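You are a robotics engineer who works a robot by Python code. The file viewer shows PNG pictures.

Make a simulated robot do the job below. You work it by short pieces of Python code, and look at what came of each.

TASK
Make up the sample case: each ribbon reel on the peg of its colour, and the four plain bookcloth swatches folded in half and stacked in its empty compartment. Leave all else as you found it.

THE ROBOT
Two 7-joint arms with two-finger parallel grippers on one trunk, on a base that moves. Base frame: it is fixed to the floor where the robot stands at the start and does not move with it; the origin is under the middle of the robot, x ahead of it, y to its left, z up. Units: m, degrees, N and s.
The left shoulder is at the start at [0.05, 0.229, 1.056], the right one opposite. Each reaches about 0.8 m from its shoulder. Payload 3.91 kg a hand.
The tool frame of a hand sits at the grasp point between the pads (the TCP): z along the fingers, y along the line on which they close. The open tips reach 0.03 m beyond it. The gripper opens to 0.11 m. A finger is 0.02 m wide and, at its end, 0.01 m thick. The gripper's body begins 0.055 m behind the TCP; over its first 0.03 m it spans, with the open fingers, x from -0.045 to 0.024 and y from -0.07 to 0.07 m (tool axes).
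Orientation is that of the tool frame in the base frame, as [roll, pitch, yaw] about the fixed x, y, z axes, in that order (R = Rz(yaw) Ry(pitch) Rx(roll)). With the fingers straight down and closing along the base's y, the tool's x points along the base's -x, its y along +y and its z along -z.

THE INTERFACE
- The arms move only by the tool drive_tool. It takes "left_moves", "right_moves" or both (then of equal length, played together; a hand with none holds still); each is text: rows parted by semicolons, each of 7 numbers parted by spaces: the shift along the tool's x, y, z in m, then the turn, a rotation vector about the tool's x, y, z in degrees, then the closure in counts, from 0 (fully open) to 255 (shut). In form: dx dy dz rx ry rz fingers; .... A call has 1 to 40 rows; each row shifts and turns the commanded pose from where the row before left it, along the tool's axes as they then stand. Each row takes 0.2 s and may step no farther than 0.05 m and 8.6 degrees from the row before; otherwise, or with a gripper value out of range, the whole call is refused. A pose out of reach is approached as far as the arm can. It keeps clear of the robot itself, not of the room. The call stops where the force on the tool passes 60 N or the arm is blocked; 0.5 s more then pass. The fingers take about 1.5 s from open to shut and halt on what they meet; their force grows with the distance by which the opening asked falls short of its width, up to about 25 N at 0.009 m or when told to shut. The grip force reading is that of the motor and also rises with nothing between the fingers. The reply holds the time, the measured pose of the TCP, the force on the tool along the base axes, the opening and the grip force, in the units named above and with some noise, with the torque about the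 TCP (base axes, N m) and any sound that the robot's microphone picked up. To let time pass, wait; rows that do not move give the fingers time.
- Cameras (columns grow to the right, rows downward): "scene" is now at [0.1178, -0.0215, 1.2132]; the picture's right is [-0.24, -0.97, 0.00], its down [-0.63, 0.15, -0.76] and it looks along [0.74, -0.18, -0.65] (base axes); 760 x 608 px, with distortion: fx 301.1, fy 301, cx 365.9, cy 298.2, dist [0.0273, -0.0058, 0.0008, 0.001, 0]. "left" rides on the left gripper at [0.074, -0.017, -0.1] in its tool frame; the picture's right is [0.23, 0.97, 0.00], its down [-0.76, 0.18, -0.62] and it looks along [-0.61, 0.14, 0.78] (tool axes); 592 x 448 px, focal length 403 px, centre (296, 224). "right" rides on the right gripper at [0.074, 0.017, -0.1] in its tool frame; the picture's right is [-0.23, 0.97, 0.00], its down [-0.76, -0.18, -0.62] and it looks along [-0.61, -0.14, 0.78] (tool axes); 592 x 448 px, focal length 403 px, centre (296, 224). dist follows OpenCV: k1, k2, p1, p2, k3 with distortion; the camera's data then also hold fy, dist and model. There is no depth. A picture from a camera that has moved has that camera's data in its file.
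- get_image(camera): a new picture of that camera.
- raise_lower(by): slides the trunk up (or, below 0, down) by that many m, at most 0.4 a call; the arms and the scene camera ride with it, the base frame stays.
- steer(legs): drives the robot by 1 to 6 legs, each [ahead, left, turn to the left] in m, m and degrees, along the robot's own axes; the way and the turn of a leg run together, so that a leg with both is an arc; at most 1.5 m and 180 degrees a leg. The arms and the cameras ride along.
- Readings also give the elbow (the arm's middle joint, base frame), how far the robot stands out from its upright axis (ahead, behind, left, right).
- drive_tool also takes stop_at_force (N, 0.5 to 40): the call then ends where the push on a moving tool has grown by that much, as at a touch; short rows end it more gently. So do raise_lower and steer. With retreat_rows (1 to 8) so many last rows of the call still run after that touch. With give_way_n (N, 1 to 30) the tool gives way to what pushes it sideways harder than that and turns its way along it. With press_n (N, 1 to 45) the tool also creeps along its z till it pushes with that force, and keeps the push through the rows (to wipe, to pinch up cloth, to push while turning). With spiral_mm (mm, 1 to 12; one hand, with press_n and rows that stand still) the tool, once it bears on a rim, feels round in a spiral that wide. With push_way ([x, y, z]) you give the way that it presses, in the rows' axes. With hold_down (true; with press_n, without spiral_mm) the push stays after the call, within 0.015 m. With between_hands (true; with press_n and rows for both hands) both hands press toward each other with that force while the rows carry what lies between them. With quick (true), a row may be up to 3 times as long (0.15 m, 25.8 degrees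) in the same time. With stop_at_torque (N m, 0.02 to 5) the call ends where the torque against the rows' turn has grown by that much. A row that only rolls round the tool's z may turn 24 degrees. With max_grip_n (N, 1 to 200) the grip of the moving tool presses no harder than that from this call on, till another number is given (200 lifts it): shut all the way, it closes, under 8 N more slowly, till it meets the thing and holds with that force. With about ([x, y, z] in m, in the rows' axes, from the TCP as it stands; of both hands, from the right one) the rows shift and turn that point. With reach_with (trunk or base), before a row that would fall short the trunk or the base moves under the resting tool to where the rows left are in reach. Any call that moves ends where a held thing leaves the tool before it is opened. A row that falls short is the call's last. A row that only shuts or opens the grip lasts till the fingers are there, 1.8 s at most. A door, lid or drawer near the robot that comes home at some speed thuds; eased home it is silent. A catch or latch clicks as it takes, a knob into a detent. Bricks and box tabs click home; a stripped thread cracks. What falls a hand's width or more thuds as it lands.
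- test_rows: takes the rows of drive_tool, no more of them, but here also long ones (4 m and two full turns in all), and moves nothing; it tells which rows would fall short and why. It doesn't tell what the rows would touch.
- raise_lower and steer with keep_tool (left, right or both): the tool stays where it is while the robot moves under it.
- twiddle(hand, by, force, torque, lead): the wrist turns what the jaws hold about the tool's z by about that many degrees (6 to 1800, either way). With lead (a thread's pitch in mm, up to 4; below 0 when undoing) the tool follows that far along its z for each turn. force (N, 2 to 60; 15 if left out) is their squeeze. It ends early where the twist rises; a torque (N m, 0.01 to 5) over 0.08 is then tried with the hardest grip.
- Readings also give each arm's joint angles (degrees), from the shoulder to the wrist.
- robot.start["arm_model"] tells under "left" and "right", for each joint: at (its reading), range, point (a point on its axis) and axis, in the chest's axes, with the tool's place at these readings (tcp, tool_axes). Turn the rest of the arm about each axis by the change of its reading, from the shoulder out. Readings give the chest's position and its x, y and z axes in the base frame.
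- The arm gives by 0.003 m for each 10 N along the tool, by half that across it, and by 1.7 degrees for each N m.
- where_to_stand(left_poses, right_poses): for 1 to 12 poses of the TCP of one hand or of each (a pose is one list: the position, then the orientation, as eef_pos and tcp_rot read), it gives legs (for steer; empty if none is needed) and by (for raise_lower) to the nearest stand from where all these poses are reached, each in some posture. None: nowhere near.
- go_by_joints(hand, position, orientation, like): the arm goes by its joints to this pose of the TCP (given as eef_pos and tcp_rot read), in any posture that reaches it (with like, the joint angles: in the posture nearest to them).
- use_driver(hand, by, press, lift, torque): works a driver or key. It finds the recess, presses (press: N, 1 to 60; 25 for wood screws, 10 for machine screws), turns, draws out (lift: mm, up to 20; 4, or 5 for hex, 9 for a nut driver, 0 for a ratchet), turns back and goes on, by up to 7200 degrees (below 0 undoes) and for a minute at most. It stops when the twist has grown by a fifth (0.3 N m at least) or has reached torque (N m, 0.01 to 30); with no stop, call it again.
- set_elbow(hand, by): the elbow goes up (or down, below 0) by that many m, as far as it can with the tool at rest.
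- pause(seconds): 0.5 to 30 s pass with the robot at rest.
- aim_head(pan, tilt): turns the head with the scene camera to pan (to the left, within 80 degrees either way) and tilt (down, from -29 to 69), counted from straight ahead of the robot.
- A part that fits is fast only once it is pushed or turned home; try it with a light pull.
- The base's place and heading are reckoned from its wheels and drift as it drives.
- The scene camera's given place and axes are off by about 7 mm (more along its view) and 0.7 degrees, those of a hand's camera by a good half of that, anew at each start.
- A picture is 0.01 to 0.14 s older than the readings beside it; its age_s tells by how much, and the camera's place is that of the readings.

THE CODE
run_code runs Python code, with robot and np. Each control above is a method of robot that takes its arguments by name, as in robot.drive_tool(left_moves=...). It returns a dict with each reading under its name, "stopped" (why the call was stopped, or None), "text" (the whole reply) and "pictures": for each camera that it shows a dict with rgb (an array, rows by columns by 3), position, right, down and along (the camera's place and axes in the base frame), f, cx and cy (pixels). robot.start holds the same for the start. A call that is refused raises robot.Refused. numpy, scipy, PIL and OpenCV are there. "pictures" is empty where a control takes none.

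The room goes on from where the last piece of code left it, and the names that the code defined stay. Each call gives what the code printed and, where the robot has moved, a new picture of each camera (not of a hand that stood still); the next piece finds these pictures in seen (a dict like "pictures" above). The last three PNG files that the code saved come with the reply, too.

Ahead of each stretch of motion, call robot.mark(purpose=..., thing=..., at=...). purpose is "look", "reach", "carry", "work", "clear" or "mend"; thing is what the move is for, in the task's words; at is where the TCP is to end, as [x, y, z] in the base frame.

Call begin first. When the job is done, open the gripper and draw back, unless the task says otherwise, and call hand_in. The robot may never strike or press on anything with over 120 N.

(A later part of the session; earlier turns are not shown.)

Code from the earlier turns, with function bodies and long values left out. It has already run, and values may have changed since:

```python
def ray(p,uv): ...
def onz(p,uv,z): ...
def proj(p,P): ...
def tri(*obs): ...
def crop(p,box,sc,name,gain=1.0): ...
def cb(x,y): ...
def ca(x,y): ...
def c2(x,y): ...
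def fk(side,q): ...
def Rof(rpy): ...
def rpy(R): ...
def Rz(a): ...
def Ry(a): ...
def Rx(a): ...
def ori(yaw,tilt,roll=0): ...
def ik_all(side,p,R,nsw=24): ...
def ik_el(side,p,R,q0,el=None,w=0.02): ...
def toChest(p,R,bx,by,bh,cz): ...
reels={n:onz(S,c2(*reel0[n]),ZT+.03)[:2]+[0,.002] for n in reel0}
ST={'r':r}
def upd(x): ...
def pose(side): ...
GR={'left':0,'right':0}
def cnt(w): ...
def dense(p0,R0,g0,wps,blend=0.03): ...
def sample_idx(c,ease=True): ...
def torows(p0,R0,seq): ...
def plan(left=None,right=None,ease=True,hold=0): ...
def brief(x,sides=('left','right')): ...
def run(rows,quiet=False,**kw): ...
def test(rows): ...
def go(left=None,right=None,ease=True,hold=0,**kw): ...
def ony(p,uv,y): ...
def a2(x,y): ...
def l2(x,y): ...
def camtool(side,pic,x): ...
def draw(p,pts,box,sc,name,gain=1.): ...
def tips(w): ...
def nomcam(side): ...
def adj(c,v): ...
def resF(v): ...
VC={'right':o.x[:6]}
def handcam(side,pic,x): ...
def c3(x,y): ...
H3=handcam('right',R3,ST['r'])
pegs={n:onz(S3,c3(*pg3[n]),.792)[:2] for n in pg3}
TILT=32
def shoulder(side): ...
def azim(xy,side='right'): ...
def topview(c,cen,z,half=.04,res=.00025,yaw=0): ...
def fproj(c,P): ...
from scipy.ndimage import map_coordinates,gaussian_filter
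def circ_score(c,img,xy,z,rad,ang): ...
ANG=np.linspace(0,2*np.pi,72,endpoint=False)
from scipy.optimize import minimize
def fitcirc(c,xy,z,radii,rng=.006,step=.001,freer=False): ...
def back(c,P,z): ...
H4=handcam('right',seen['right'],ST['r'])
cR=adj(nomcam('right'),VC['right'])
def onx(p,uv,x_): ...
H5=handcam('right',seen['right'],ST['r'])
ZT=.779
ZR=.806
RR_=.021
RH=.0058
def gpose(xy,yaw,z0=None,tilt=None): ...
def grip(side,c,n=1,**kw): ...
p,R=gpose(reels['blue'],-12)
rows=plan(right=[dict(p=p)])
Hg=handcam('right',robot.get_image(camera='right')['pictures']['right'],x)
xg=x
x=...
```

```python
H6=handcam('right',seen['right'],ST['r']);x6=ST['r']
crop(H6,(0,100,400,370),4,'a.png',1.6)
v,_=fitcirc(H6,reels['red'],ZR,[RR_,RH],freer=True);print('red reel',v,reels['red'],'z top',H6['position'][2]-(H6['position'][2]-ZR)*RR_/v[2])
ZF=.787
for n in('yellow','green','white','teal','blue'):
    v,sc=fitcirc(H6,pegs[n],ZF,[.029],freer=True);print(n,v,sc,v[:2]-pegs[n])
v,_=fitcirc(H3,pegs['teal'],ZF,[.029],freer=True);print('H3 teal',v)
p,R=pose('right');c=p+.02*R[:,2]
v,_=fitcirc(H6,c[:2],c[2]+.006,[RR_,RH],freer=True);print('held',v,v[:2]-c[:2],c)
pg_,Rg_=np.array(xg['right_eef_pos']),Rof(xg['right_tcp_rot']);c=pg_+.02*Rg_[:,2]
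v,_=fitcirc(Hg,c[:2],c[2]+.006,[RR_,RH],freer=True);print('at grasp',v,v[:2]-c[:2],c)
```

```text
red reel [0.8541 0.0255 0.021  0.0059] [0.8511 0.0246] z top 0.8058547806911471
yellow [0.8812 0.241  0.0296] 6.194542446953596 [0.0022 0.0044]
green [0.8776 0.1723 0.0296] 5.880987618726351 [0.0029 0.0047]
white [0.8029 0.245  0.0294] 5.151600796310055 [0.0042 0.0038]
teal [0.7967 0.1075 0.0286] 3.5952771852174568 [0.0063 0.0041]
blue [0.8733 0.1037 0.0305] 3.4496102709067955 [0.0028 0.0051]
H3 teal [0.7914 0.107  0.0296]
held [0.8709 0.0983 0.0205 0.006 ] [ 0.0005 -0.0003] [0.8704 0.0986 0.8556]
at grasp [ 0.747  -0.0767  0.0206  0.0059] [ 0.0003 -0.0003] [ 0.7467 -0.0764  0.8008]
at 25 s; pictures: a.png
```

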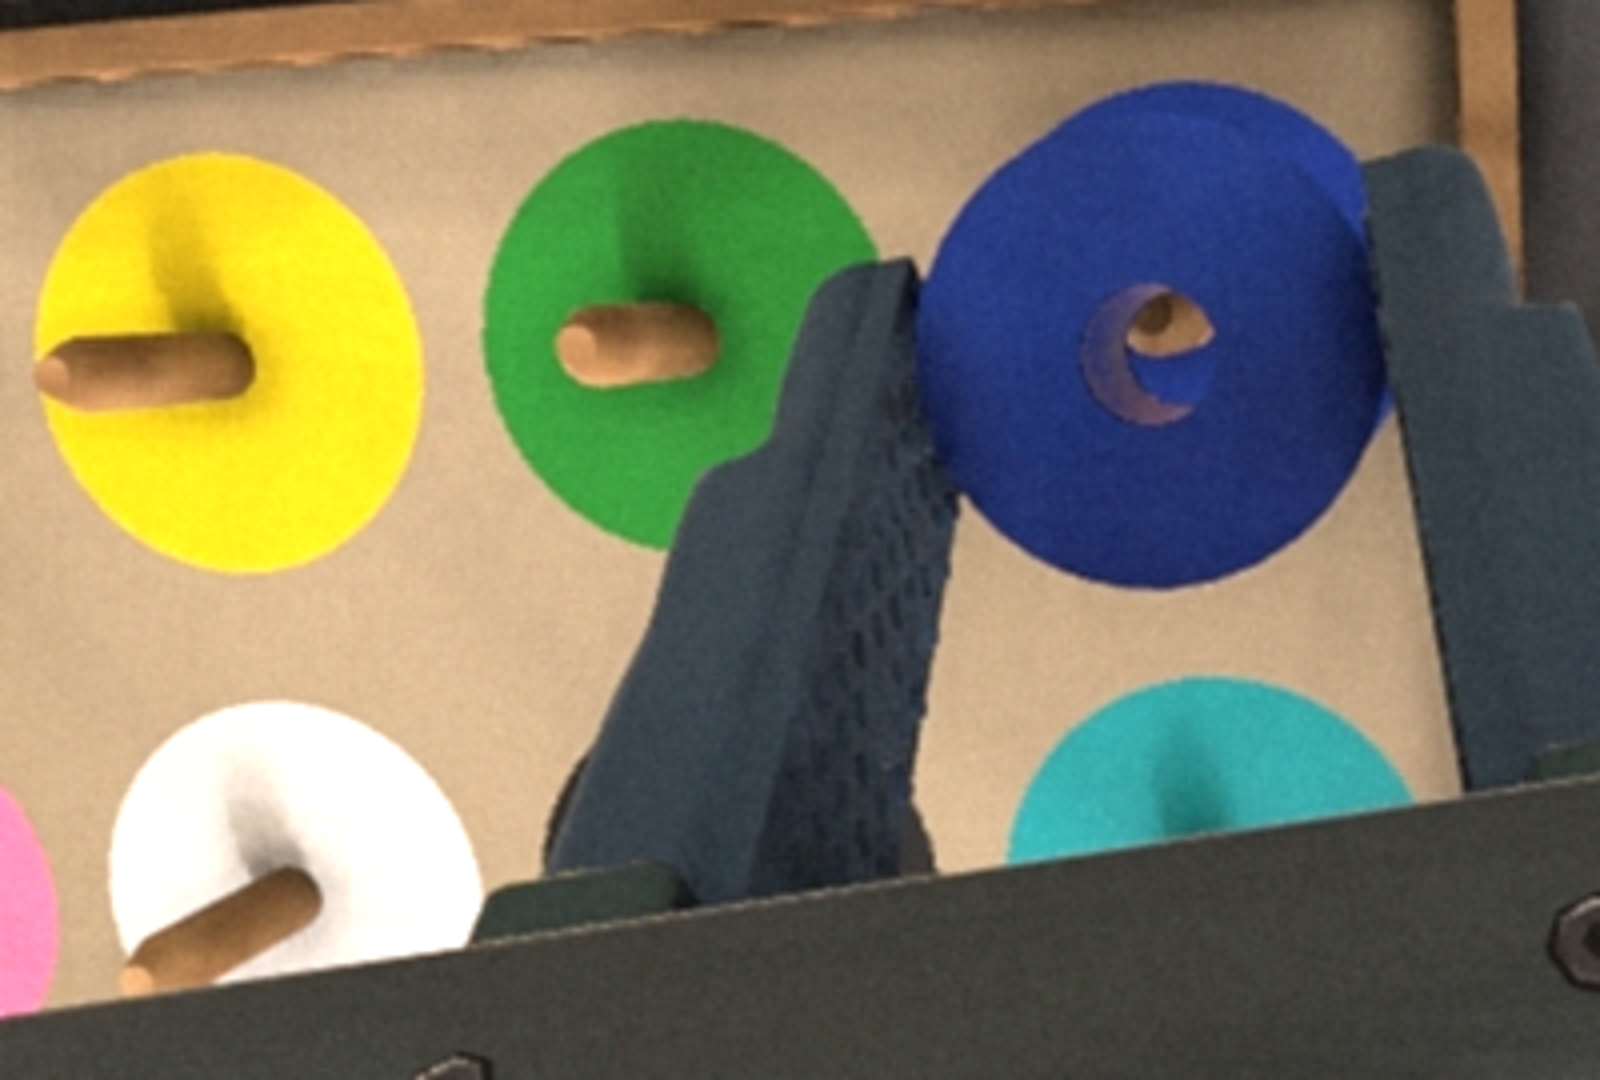

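```python
def tipz(c,uv,xy):
    o,d=ray(c,uv);t=((np.array(xy)-o[:2])@d[:2])/(d[:2]@d[:2]);return o+d*t
print(tipz(H6,(143.8,186.3),(.8776,.1723)),tipz(H6,(13,193.5),(.8812,.241)),tipz(H6,(33.5,345),(.8029,.245)))
ORD=[['red','orange','yellow','green','blue'],['purple','pink','white','black','teal']]
def gridpts(v):
    a=v[2];u=np.array([np.cos(a),np.sin(a)]);l=np.array([-np.sin(a),np.cos(a)])
    return {n:v[:2]+l*(2-j)*v[3]+u*(.5-i)*v[4] for i,row in enumerate(ORD) for j,n in enumerate(row)}
def fitgrid(c,v0,names,free=(0,1,2,3,4),rng=.006):
    img=gaussian_filter(c['rgb'].astype(float),(.6,.6,0));v0=np.array(v0,float);free=list(free);scl=np.array([1,1,10,.5,.5])[free]
    def f(w):
        v=v0.copy();v[free]+=w*scl;G=gridpts(v);return -sum(circ_score(c,img,G[n],ZF,.0296,ANG) for n in names)
    g=np.arange(-rng,rng+1e-9,.001);z=[0]*(len(free)-2)
    b=np.array(min(([a,b]+z for a in g for b in g),key=lambda w:f(np.array(w))))
    o=minimize(f,b,method='Nelder-Mead',options=dict(initial_simplex=np.vstack([b,b+np.eye(len(b))*.0006]),xatol=2e-5,fatol=1e-4))
    v=v0.copy();v[free]+=o.x*scl;return v,-o.fun
GV,sc=fitgrid(H6,[.842,.243,np.radians(-3.2),.0688,.079],['yellow','green','white','teal','blue']);print(GV,np.degrees(GV[2]),gridpts(GV))
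tgt=gridpts(GV)['blue'];p,R=pose('right')
v,_=fitcirc(H6,(p+.02*R[:,2])[:2],(p+.02*R[:,2])[2]+.003,[RR_,RH],freer=True);print(v)
d=tgt-v[:2];print(d)
p1=p+np.r_[d,-.006]
robot.mark(purpose="carry",thing="blue ribbon reel",at=[float(a) for a in p1-[0,0,.04]])
x=go(right=[dict(p=p1,v=.008,b=.002),dict(p=p1-[0,0,.048],v=.005)],ease=False,stop_at_force=6)
```

```text
[0.8778 0.1723 0.8179] [0.8814 0.241  0.8174] [0.8031 0.2451 0.8178]
[ 0.8418  0.243  -0.0518  0.0688  0.0788] -2.9705104485105958 {'red': array([0.8883, 0.3784]), 'orange': array([0.8848, 0.3097]), 'yellow': array([0.8812, 0.241 ]), 'green': array([0.8776, 0.1722]), 'blue': array([0.8741, 0.1035]), 'purple': array([0.8096, 0.3825]), 'pink': array([0.806 , 0.3138]), 'white': array([0.8025, 0.2451]), 'black': array([0.7989, 0.1763]), 'teal': array([0.7953, 0.1076])}
[0.8708 0.0987 0.0209 0.0061]
[0.0033 0.0048]
t 27.8 stopped stopped in row 11 (right hand): the force on the tool changed by as much as was asked; the commanded pose now lies on the row's line, as far along as the tool got chest [0.2715, 0.282, 1.1414] base [0.272, 0.2825, -3.6]
  right [0.8643, 0.1031, 0.826] [180.0, -31.9, 4.9] F [0.0, -0.2, 0.7] w 0.0409 gf 25.1 el [0.5471, -0.1091, 1.026] q [64.5, 31.3, -79.7, 82.6, -134.8, 61.4, 49.3]
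  extra: ["right joints allow a turn about the tool's z of: [150.0, -250.0]", "stopped in row 11 (right hand): the force on the tool changed by as much as was asked; the commanded pose now lies on the row's line, as far along as the tool got"]
at 28 s; pictures: scene, right
```

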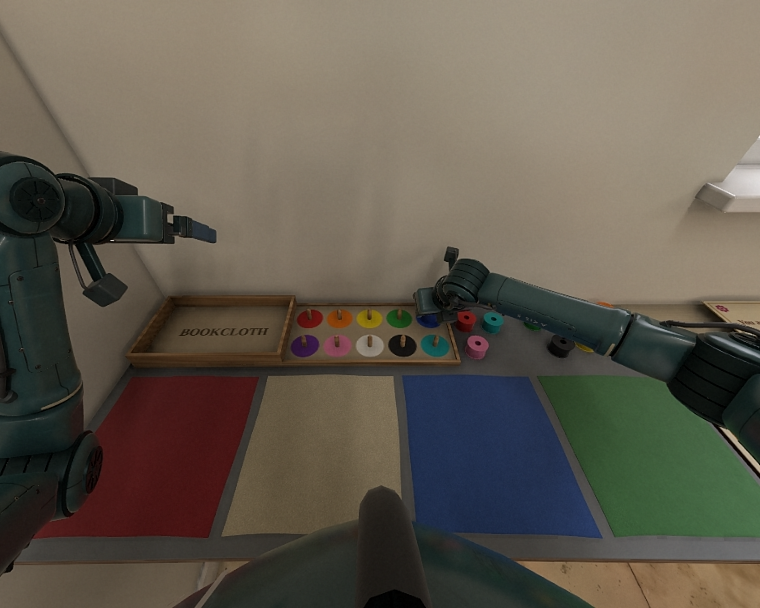

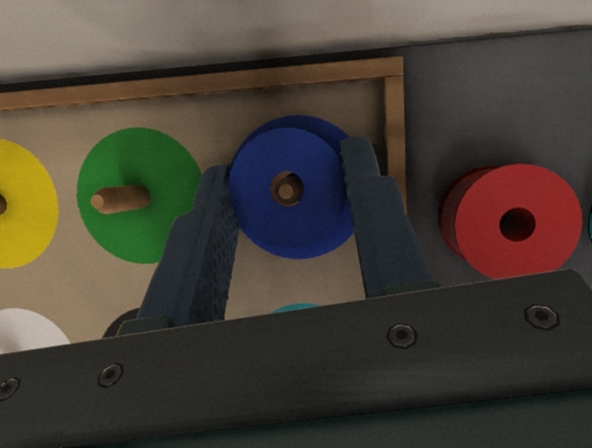

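```python
print(ST['r']['clock'],ST['r']['right_eef_pos'],GR)
reels['red']=np.array([.8535,.0253])
for n in('green','yellow','orange','purple','white'): reels[n]=reels[n]+[.003,-.001]
done={'blue'}
FP=np.array([[a,t,z] for a in(-.01,-.005,0,.005,.01) for z in np.arange(-.02,.0301,.003) for t in(0,.005,.0105 if z>.004 else .015)])
def clearance(xy,yaw,w,others,z0=None):
    p,R=gpose(xy,yaw,z0);out=1
    for sg in(-1,1):
        Q=FP.copy();Q[:,1]=sg*(Q[:,1]+w/2);W=p+Q@R.T;W=W[W[:,2]<(ZT if z0 is None else z0)+.029]
        for o in others: out=min(out,np.linalg.norm(W[:,:2]-o,axis=1).min()-RR_)
    return out
for n in reels:
    if n in done: continue
    oth=[reels[k] for k in reels if k!=n and k not in done]
    print(n,reels[n],round(azim(reels[n])),{yw:round(float(clearance(reels[n],yw,.052,oth))*1000,1) for yw in(-40,-30,-20,-10,0,10,20,30)})
def to_reel(n,yaw,w=.054,prev=None):
    p0,R0=pose('right');p,R=gpose(reels[n],yaw)
    robot.mark(purpose="clear",thing=prev+" ribbon reel",at=[float(a) for a in p0+[0,0,.05]])
    grip('right',cnt(.052),quiet=True)
    robot.mark(purpose="reach",thing=n+" ribbon reel",at=[float(a) for a in p])
    return go(right=[dict(p=p0+[0,0,.055],v=.025,b=.022),dict(p=p+[0,0,.062],R=R,g=cnt(w),b=.015),dict(p=p+[0,0,.045],v=.025)])
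x=to_reel('yellow',-22,prev='blue')
```

```text
27.8 [0.8643, 0.1031, 0.826] {'left': 0, 'right': 185}
pink [0.7777 0.0238] -3 {-40: 25.4, -30: 31.3, -20: 37.1, -10: 41.6, 0: 36.0, 10: 31.5, 20: 28.6, 30: 27.6}
green [ 0.846 -0.135] -19 {-40: 17.4, -30: 21.8, -20: 27.5, -10: 31.2, 0: 32.8, 10: 31.8, 20: 29.9, 30: 30.0}
black [ 0.7724 -0.1508] -23 {-40: 17.7, -30: 12.4, -20: 8.7, -10: 7.4, 0: 8.7, 10: 9.5, 20: 8.3, 30: 6.5}
purple [ 0.8483 -0.2253] -27 {-40: 19.0, -30: 19.9, -20: 16.5, -10: 15.2, 0: 16.2, 10: 17.3, 20: 16.1, 30: 14.3}
yellow [ 0.783 -0.217] -29 {-40: 15.1, -30: 10.1, -20: 7.0, -10: 6.6, 0: 8.7, 10: 9.5, 20: 8.3, 30: 7.4}
orange [ 0.861 -0.299] -32 {-40: 22.4, -30: 17.7, -20: 14.8, -10: 14.3, 0: 16.2, 10: 17.3, 20: 16.1, 30: 15.2}
white [ 0.7836 -0.2893] -35 {-40: 15.6, -30: 12.5, -20: 11.8, -10: 13.7, 0: 14.8, 10: 13.9, 20: 12.7, 30: 14.0}
teal [ 0.8434 -0.0335] -9 {-40: 0.0, -30: -0.8, -20: 1.2, -10: 2.2, 0: 1.3, 10: 0.0, 20: 1.8, 30: 6.1}
red [0.8535 0.0253] -3 {-40: 2.0, -30: 0.0, -20: 1.2, -10: 2.2, 0: 1.3, 10: -0.8, 20: -0.1, 30: 3.6}
t 31.4 stopped None chest [0.2717, 0.282, 1.142] base [0.2719, 0.2825, -3.6]
  right [0.7748, -0.2144, 0.8617] [-179.6, -32.0, -22.0] F [0.1, 0.5, 0.0] w 0.055 gf 0.1 el [0.3939, -0.2421, 1.085] q [58.5, 70.9, -71.6, 91.7, -123.8, 54.9, 48.0]
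  extra: ["right joints allow a turn about the tool's z of: [130.0, -220.0]"]
at 31 s; pictures: scene, right
```

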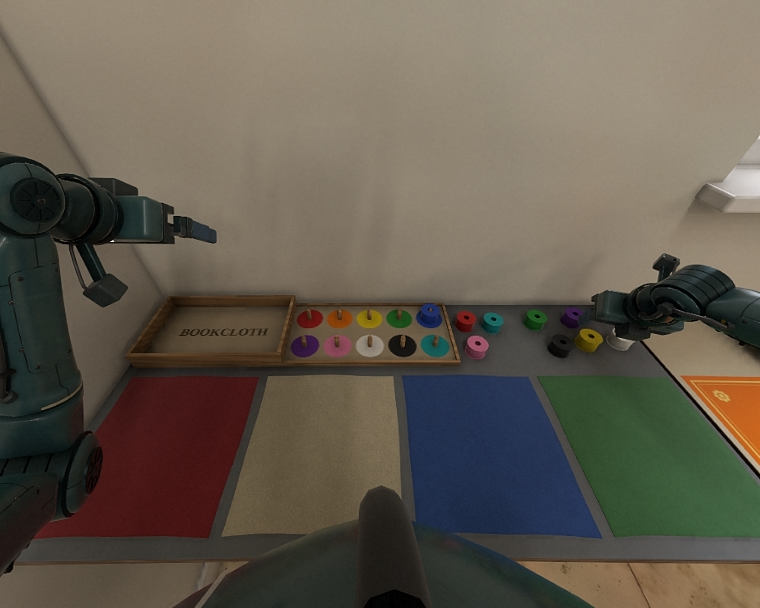

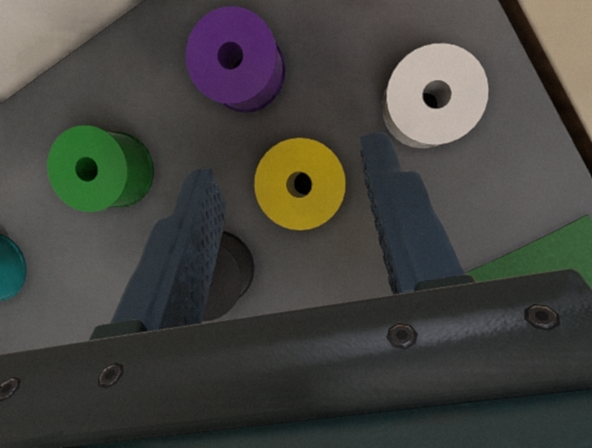

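```python
def cam(side='right'):
    g=robot.get_image(camera=side);return handcam(side,g['pictures'][side],ST['r'])
def locate(n,H):
    v,sc=fitcirc(H,reels[n],ZR,[RR_,RH],rng=.007,freer=True)
    z=H['position'][2]-(H['position'][2]-ZR)*RR_/v[2]
    return v,sc,z
def pick_carry(n,yaw,pyaw,also=(),w=None):
    H=cam();v,sc,z=locate(n,H);print(n,'found',v,'score',round(sc,1),'top',round(z,4),'moved',v[:2]-reels[n])
    assert abs(v[2]-RR_)<.0012 and abs(v[3]-RH)<.001 and np.linalg.norm(v[:2]-reels[n])<.011
    reels[n]=v[:2]
    for k in also:
        u,s_,z_=locate(k,H);print('  ',k,u,round(s_,1),round(z_,4))
        if abs(u[2]-RR_)<.001 and abs(u[3]-RH)<.0008: reels[k]=u[:2]
    p,R=gpose(reels[n],yaw)
    robot.mark(purpose="reach",thing=n+" ribbon reel",at=[float(a) for a in p])
    rows=plan(right=[dict(p=p+[0,0,.027],R=R,v=.02,b=.008,**({'g':cnt(w)} if w else {})),dict(p=p,v=.014)]);rows['right']+=['0 0 0 0 0 0 %d'%cnt(.03)]
    x=run(rows)
    assert not x['stopped'] and .038<x['right_gripper_width']<.044
    ph,Rh=gpose(gridpts(GV)[n],pyaw,.830)
    robot.mark(purpose="carry",thing=n+" ribbon reel",at=[float(a) for a in ph-[0,0,.043]])
    return go(right=[dict(p=p+[0,0,.072],v=.03,b=.025),dict(p=ph+[0,0,.018],R=Rh,b=.018),dict(p=ph,v=.02)])
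def peg_offset(n,names):
    H=cam();p,R=pose('right');c=p+.02*R[:,2]
    gv,sc=fitgrid(H,GV,names,free=(0,1));v,s2=fitcirc(H,c[:2],c[2]+.003,[RR_,RH],rng=.003,freer=True)
    d=gridpts(gv)[n]-v[:2];print('grid shift',gv[:2]-GV[:2],round(sc,1),'held',v,'off',v[:2]-c[:2],'delta',d)
    G=gridpts(gv);pts=[fproj(H,np.r_[G[k],.8178]) for k in G]+[fproj(H,np.r_[G[k]+.0296*np.array([np.cos(a),np.sin(a)]),ZF]) for k in names for a in ANG[::9]]
    draw(H,pts,(0,40,592,360),2.2,'a.png',1.5)
    return d
x=pick_carry('yellow',-22,14,also=('green','purple','white'))
d=peg_offset('yellow',['red','orange','green','pink','purple','white','black'])
```

```text
yellow found [ 0.7856 -0.218   0.0209  0.0058] score 20.4 top 0.8049 moved [ 0.0026 -0.001 ]
   green [ 0.8477 -0.1348  0.0207  0.0058] 13.9 0.8036
   purple [ 0.8505 -0.2229  0.0207  0.0059] 14.0 0.8038
   white [ 0.7859 -0.2882  0.0209  0.0059] 26.0 0.8047
t 33.4 stopped None chest [0.2717, 0.282, 1.1417] base [0.2719, 0.2825, -3.6]
  right [0.7755, -0.214, 0.8171] [179.8, -32.2, -21.7] F [-0.4, 0.5, -0.2] w 0.0407 gf 24.6 el [0.4031, -0.2368, 1.0719] q [56.1, 68.1, -75.5, 87.8, -127.7, 49.3, 51.0]
  extra: ["right joints allow a turn about the tool's z of: [130.0, -230.0]"]
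t 37.2 stopped None chest [0.2717, 0.2821, 1.1417] base [0.2719, 0.2825, -3.6]
  right [0.8734, 0.2387, 0.868] [-179.7, -32.2, 13.5] F [0.0, 0.3, 0.0] w 0.0407 gf 24.9 el [0.5901, -0.0229, 1.0371] q [69.3, 13.9, -79.5, 74.9, -133.4, 66.2, 46.8]
  extra: ["right joints allow a turn about the tool's z of: [150.0, -240.0]"]
grid shift [0.0014 0.002 ] 30.9 held [0.8839 0.2418 0.0211 0.0062] off [0.0002 0.0005] delta [-0.0013  0.0013]
at 37 s; pictures: scene, right, a.png
```

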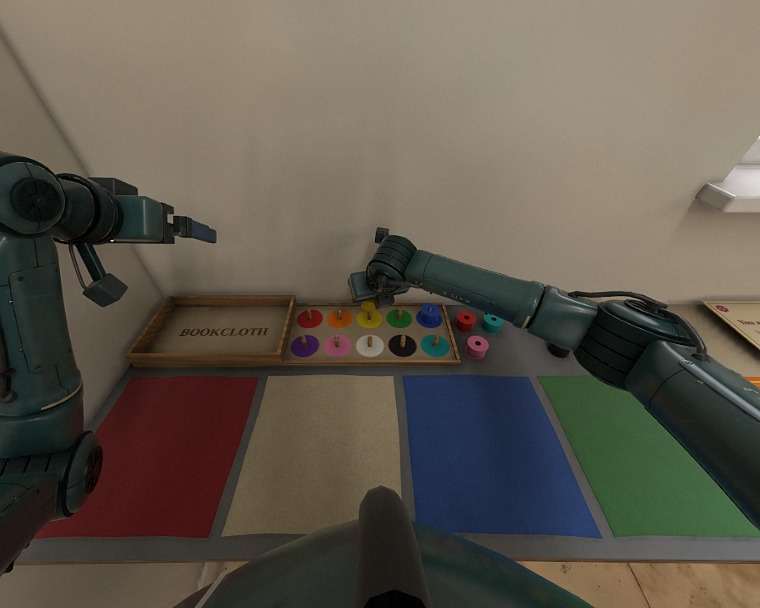

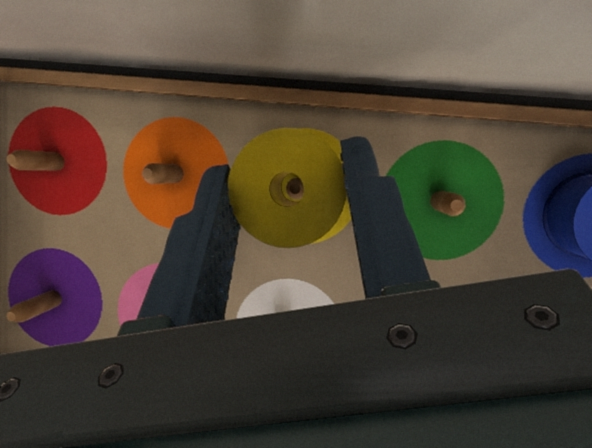

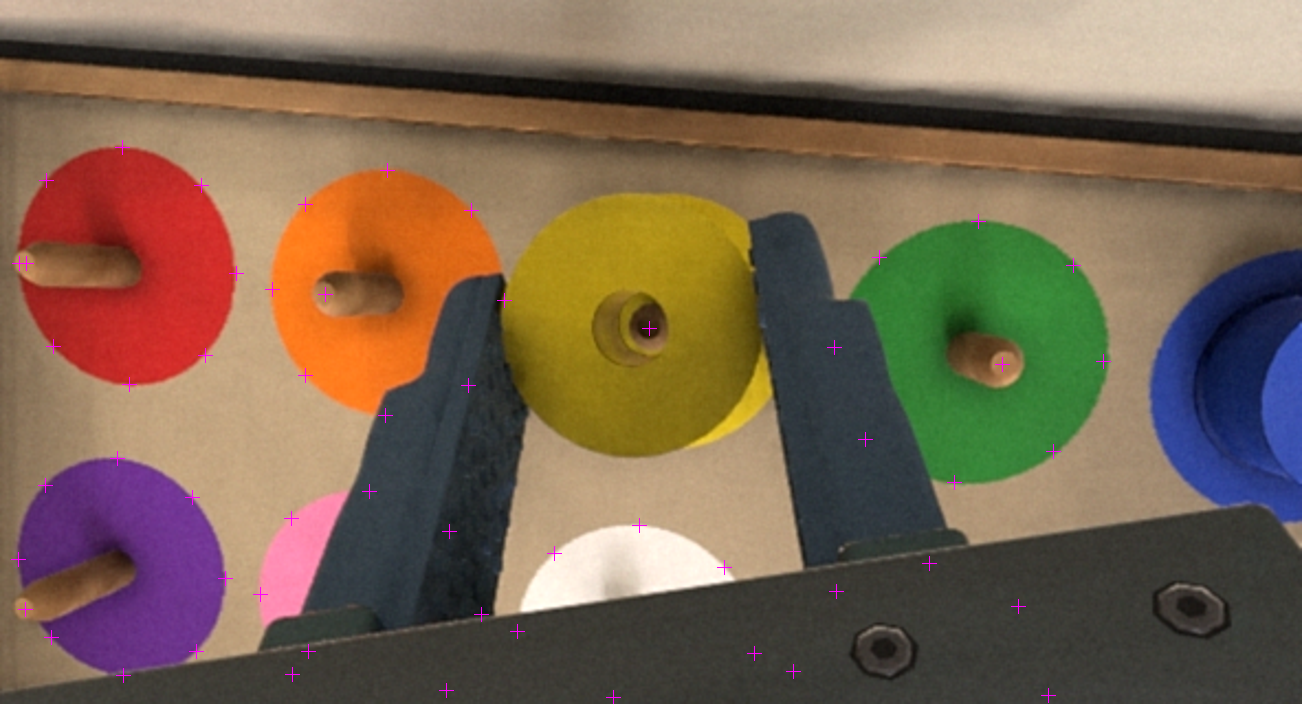

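```python
def place(n,d):
    assert np.linalg.norm(d)<.008
    p,R=pose('right');p1=p+np.r_[d,-.005]
    robot.mark(purpose="carry",thing=n+" ribbon reel",at=[float(p1[0]),float(p1[1]),.826])
    x=go(right=[dict(p=p1,v=.008,b=.002),dict(p=np.r_[p1[:2],.8235],v=.005)],ease=False,stop_at_force=6)
    crop(cam(),(130,70,450,300),2.5,'placed_%s.png'%n,1.4)
    assert x['right_eef_pos'][2]<.830,'not down'
    done.add(n);return x
place('yellow',d)
reels['orange']=np.array([.8635,-.298])
to_reel('orange',-28,prev='yellow')
x=pick_carry('orange',-28,20,also=('purple','white'))
d=peg_offset('orange',['red','pink','purple','white','green'])
```

```text
t 39.7 stopped None chest [0.2713, 0.282, 1.1418] base [0.2719, 0.2825, -3.6]
  right [0.8718, 0.2399, 0.8257] [179.8, -31.9, 13.8] F [-0.4, -0.6, 3.8] w 0.0407 gf 24.4 el [0.5849, -0.014, 1.0189] q [65.9, 12.3, -81.3, 71.0, -136.3, 62.1, 47.1]
  extra: ["right joints allow a turn about the tool's z of: [150.0, -240.0]"]
t 44.7 stopped None chest [0.2716, 0.282, 1.1416] base [0.2719, 0.2825, -3.6]
  right [0.8545, -0.2941, 0.8583] [-179.7, -31.5, -28.0] F [-0.2, 0.2, -0.2] w 0.0527 gf 0.0 el [0.473, -0.2, 1.0631] q [64.3, 53.9, -67.2, 54.2, -117.0, 53.8, 27.8]
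  extra: ["right joints allow a turn about the tool's z of: [150.0, -200.0]"]
orange found [ 0.8656 -0.301   0.0209  0.0059] score 17.4 top 0.8056 moved [ 0.0021 -0.003 ]
   purple [ 0.8437 -0.2281  0.0204  0.0059] 4.9 0.8003
   white [ 0.7814 -0.2924  0.0204  0.0059] 7.7 0.8012
t 46.6 stopped None chest [0.2717, 0.282, 1.1416] base [0.2719, 0.2825, -3.6]
  right [0.8567, -0.2956, 0.8166] [180.0, -32.2, -28.3] F [-0.2, 0.2, -0.3] w 0.0403 gf 24.1 el [0.4809, -0.1889, 1.0459] q [61.0, 50.5, -67.7, 48.6, -117.7, 48.0, 27.5]
  extra: ["right joints allow a turn about the tool's z of: [150.0, -200.0]"]
t 51.0 stopped None chest [0.2717, 0.2821, 1.1424] base [0.2719, 0.2825, -3.6]
  right [0.873, 0.3063, 0.867] [179.9, -32.0, 20.5] F [0.2, -0.1, -0.4] w 0.0403 gf 23.8 el [0.5988, 0.0298, 1.037] q [69.5, 3.9, -79.4, 66.2, -132.8, 64.5, 41.0]
  extra: ["right joints allow a turn about the tool's z of: [150.0, -230.0]"]
grid shift [0.002  0.0032] 17.3 held [0.8827 0.3102 0.0213 0.0059] off [-0.0002  0.0002] delta [0.004  0.0027]
at 51 s; pictures: scene, right, placed_yellow.png, a.png
```

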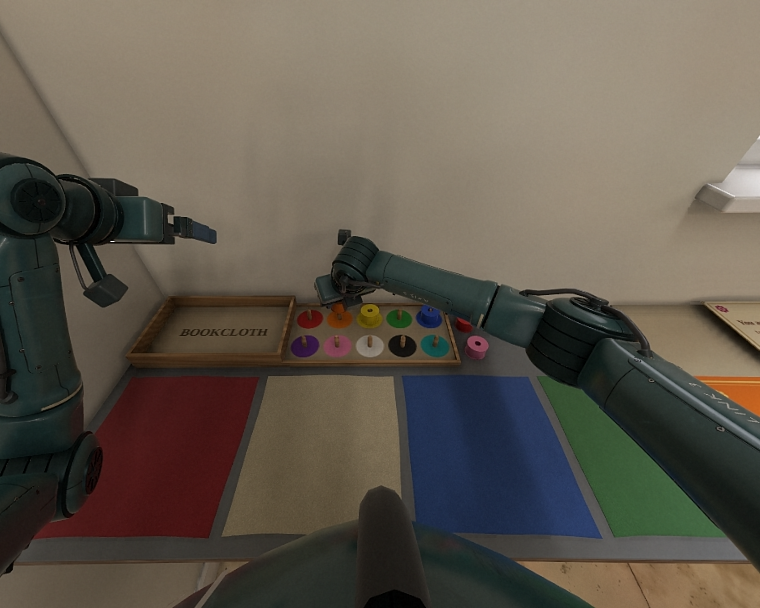

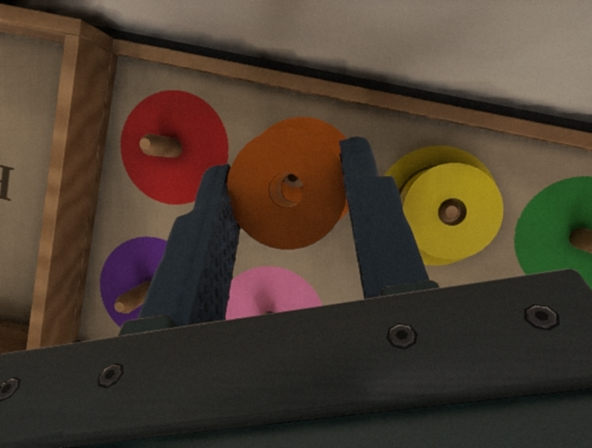

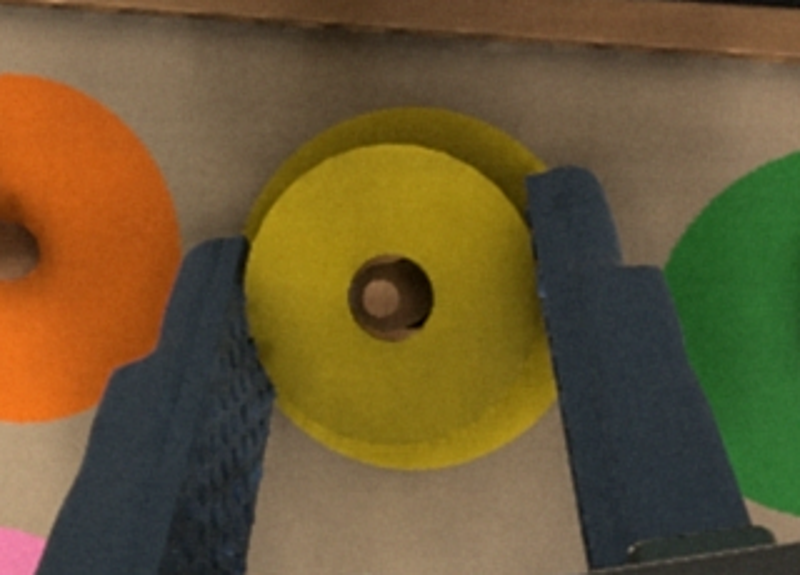

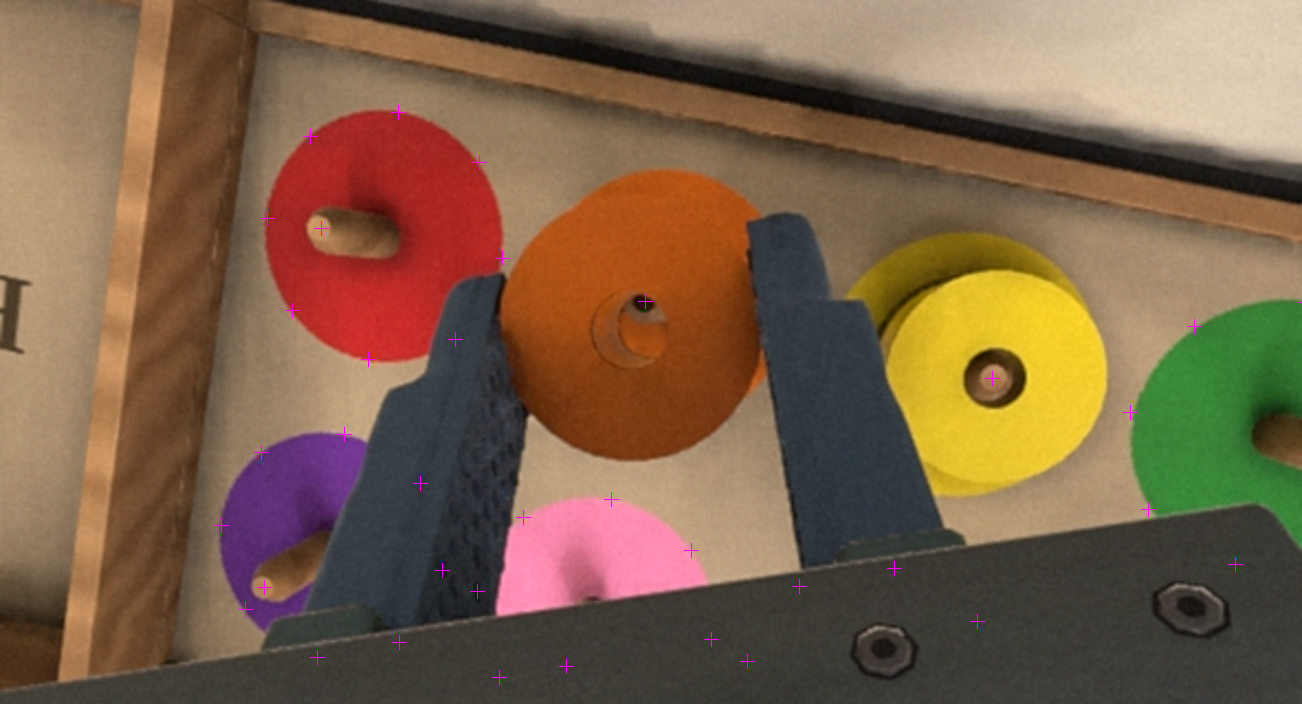

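```python
Ho=cam()
reels['purple']=np.array([.8505,-.2229]);reels['white']=np.array([.7859,-.2882])
place('orange',d)
to_reel('green',-15,prev='orange')
x=pick_carry('green',-15,10)
d=peg_offset('green',['pink','white','black','teal','yellow','blue','orange'])
```

```text
t 53.5 stopped None chest [0.2715, 0.282, 1.1425] base [0.272, 0.2825, -3.6]
  right [0.8766, 0.3086, 0.8244] [-180.0, -32.2, 20.4] F [-0.7, -0.3, 2.4] w 0.0403 gf 24.0 el [0.592, 0.0421, 1.0201] q [66.1, 1.8, -81.1, 60.3, -134.9, 59.0, 40.2]
  extra: ["right joints allow a turn about the tool's z of: [150.0, -230.0]"]
t 57.6 stopped None chest [0.2715, 0.2819, 1.1412] base [0.2719, 0.2825, -3.6]
  right [0.8364, -0.1321, 0.8633] [-179.9, -31.9, -15.2] F [-0.3, 0.1, 0.2] w 0.0522 gf 0.1 el [0.459, -0.2089, 1.0619] q [62.8, 56.8, -72.0, 85.8, -126.7, 60.0, 46.2]
  extra: ["right joints allow a turn about the tool's z of: [160.0, -230.0]"]
green found [ 0.8489 -0.1339  0.0208  0.0059] score 12.7 top 0.8045 moved [0.0012 0.0009]
t 59.4 stopped None chest [0.2714, 0.2819, 1.1412] base [0.2719, 0.2825, -3.6]
  right [0.8383, -0.1309, 0.8165] [179.5, -32.0, -14.9] F [0.0, 0.4, 0.1] w 0.0405 gf 24.9 el [0.464, -0.1992, 1.0431] q [58.7, 53.9, -73.2, 81.4, -130.5, 54.9, 47.7]
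  extra: ["right joints allow a turn about the tool's z of: [160.0, -240.0]"]
t 62.4 stopped None chest [0.2717, 0.282, 1.1422] base [0.2719, 0.2825, -3.6]
  right [0.8667, 0.1709, 0.8695] [-180.0, -31.9, 10.1] F [0.1, 0.1, -0.2] w 0.0405 gf 24.8 el [0.571, -0.0739, 1.0358] q [67.8, 23.8, -77.5, 82.5, -133.2, 67.4, 47.1]
  extra: ["right joints allow a turn about the tool's z of: [150.0, -240.0]"]
grid shift [0.0008 0.0009] 26.5 held [0.8776 0.1732 0.0212 0.0062] off [0.0005 0.0005] delta [ 0.0008 -0.    ]
at 62 s; pictures: scene, right, placed_orange.png, a.png
```

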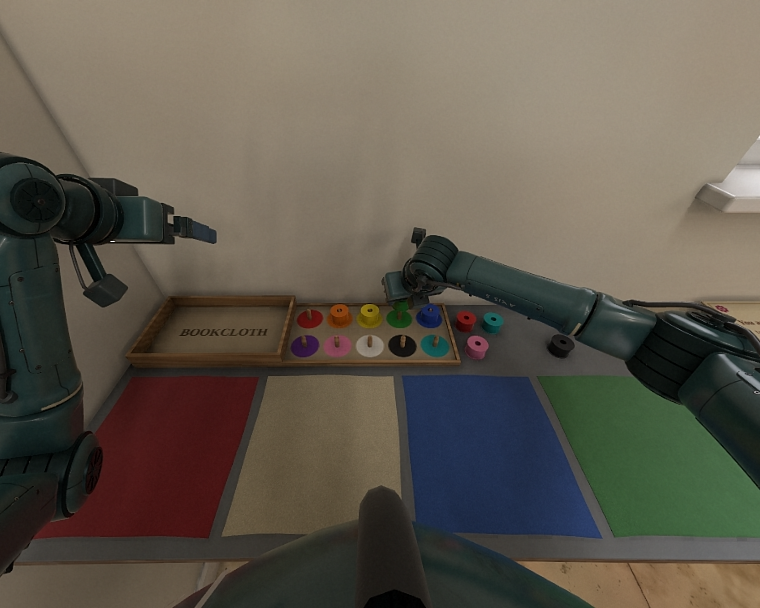

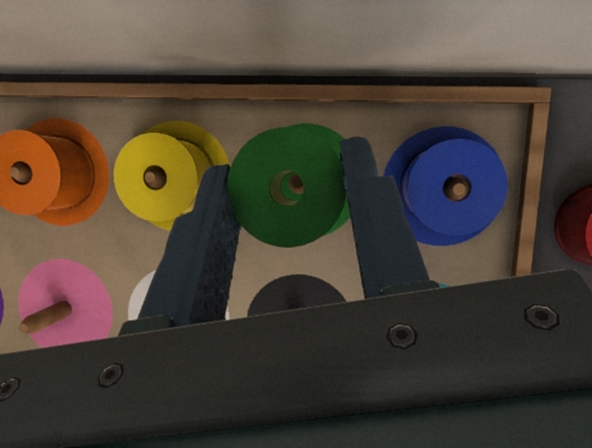

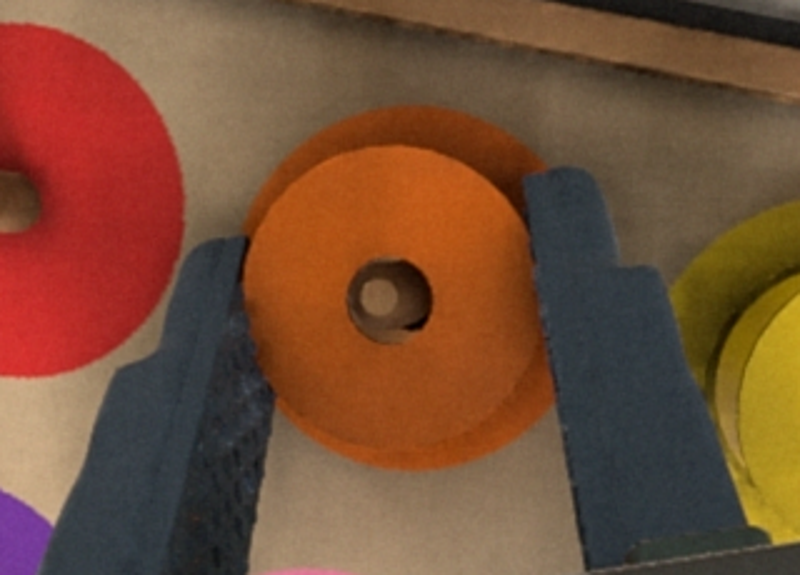

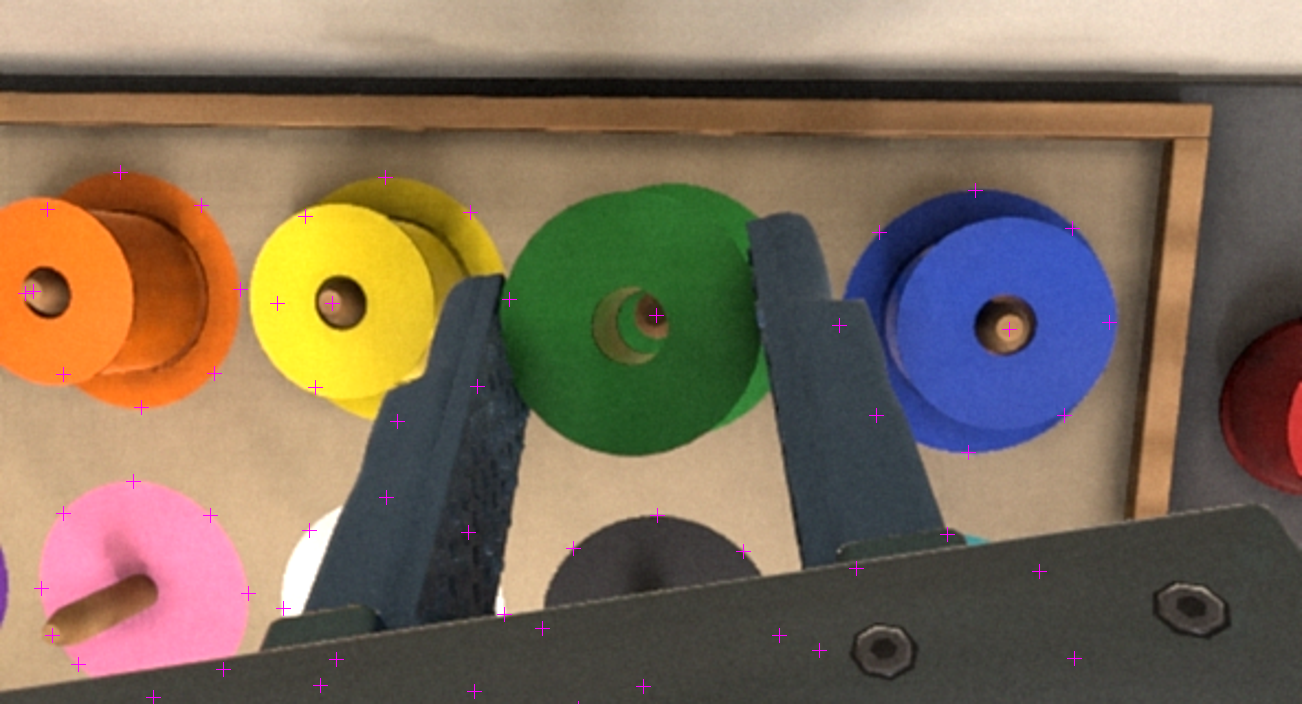

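```python
Hgn=cam()
print('rim corner',tri((H6,(379,75.5)),(Hgn,(550,87.5))))
place('green',d)
reels['teal']=np.array([.8455,-.0335])
print({yw:round(float(clearance(reels['teal'],yw,.05,[reels['red'],reels['pink']]))*1000,1) for yw in(20,25,30,35,40)})
x=to_reel('teal',32,w=.05,prev='green')
H=cam()
for k in('teal','red','pink'): print(k,locate(k,H))
```

```text
rim corner (array([0.9205, 0.0563, 0.7871]), [0.0004, 0.0004])
t 64.6 stopped None chest [0.2714, 0.282, 1.1423] base [0.2719, 0.2825, -3.6]
  right [0.8679, 0.171, 0.8251] [179.9, -32.0, 10.1] F [-0.6, -0.3, 2.7] w 0.0403 gf 24.9 el [0.566, -0.0662, 1.017] q [64.0, 22.4, -79.0, 78.2, -136.6, 62.3, 47.3]
  extra: ["right joints allow a turn about the tool's z of: [150.0, -250.0]"]
{20: 1.6, 25: 3.2, 30: 5.2, 35: 7.7, 40: 10.5}
t 67.7 stopped None chest [0.2717, 0.282, 1.1419] base [0.2719, 0.2825, -3.6]
  right [0.8362, -0.0396, 0.8613] [-179.6, -32.2, 31.5] F [0.1, -0.2, -0.1] w 0.0492 gf 0.1 el [0.4709, -0.199, 1.058] q [63.1, 53.8, -72.0, 83.6, -99.8, 52.4, -9.2]
  extra: ["right joints allow a turn about the tool's z of: [180.0, -160.0]"]
teal (array([ 0.8456, -0.0327,  0.0209,  0.0059]), np.float64(16.371179924584617), np.float64(0.8050624875661586))
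red (array([0.8533, 0.0258, 0.021 , 0.0059]), np.float64(17.31953359146987), np.float64(0.8056073449820177))
pink (array([0.7794, 0.0249, 0.0208, 0.0057]), np.float64(12.601617641670204), np.float64(0.8045311836947087))
at 68 s; pictures: scene, right, placed_green.png
```

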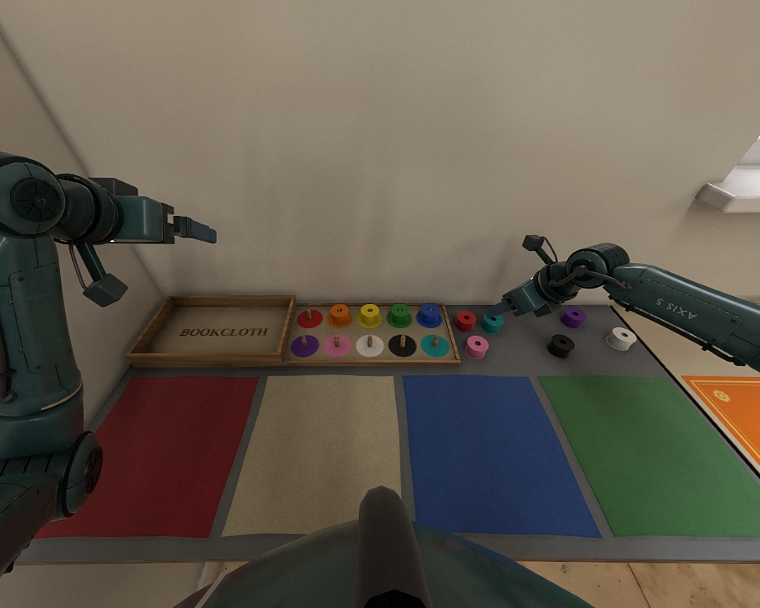

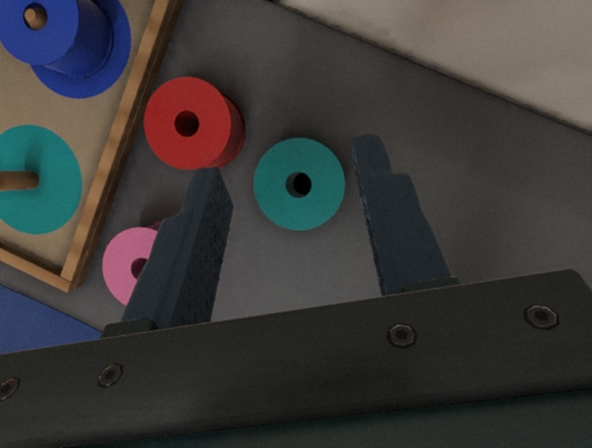

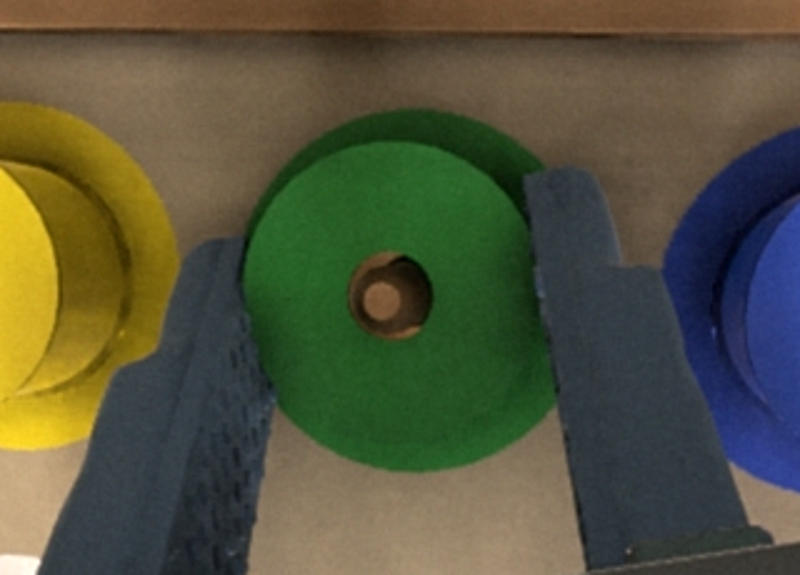

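```python
Ht=H
x=pick_carry('teal',32,10,also=('red','pink'))
d=peg_offset('teal',['white','black','yellow','blue','green','pink'])
Hq=cam()
crop(Ht,(0,0,250,320),3.5,'b.png',1.5)
```

```text
teal found [ 0.8455 -0.0327  0.0209  0.0059] score 16.1 top 0.8051 moved [0.     0.0008]
   red [0.8533 0.0258 0.0209 0.0059] 17.0 0.8055
   pink [0.7794 0.025  0.0208 0.0056] 12.5 0.8043
t 69.5 stopped None chest [0.2718, 0.282, 1.1419] base [0.2719, 0.2825, -3.6]
  right [0.8369, -0.0385, 0.8167] [179.9, -31.9, 32.3] F [0.0, -0.3, -0.1] w 0.0403 gf 24.5 el [0.4751, -0.191, 1.04] q [59.2, 51.2, -73.0, 79.4, -100.9, 47.8, -11.9]
  extra: ["right joints allow a turn about the tool's z of: [190.0, -160.0]"]
t 71.8 stopped None chest [0.2716, 0.2818, 1.1412] base [0.2719, 0.2825, -3.6]
  right [0.7853, 0.1056, 0.8682] [-180.0, -31.7, 10.1] F [0.1, 0.0, -0.4] w 0.0403 gf 24.5 el [0.5129, -0.1571, 1.0362] q [63.3, 42.3, -77.1, 106.4, -134.9, 69.5, 52.6]
  extra: ["right joints allow a turn about the tool's z of: [160.0, -260.0]"]
grid shift [-0.0014  0.0004] 32.4 held [0.7954 0.1079 0.0212 0.0063] off [-0.0002  0.0004] delta [-0.0015  0.0002]
at 72 s; pictures: scene, right, a.png, b.png
```

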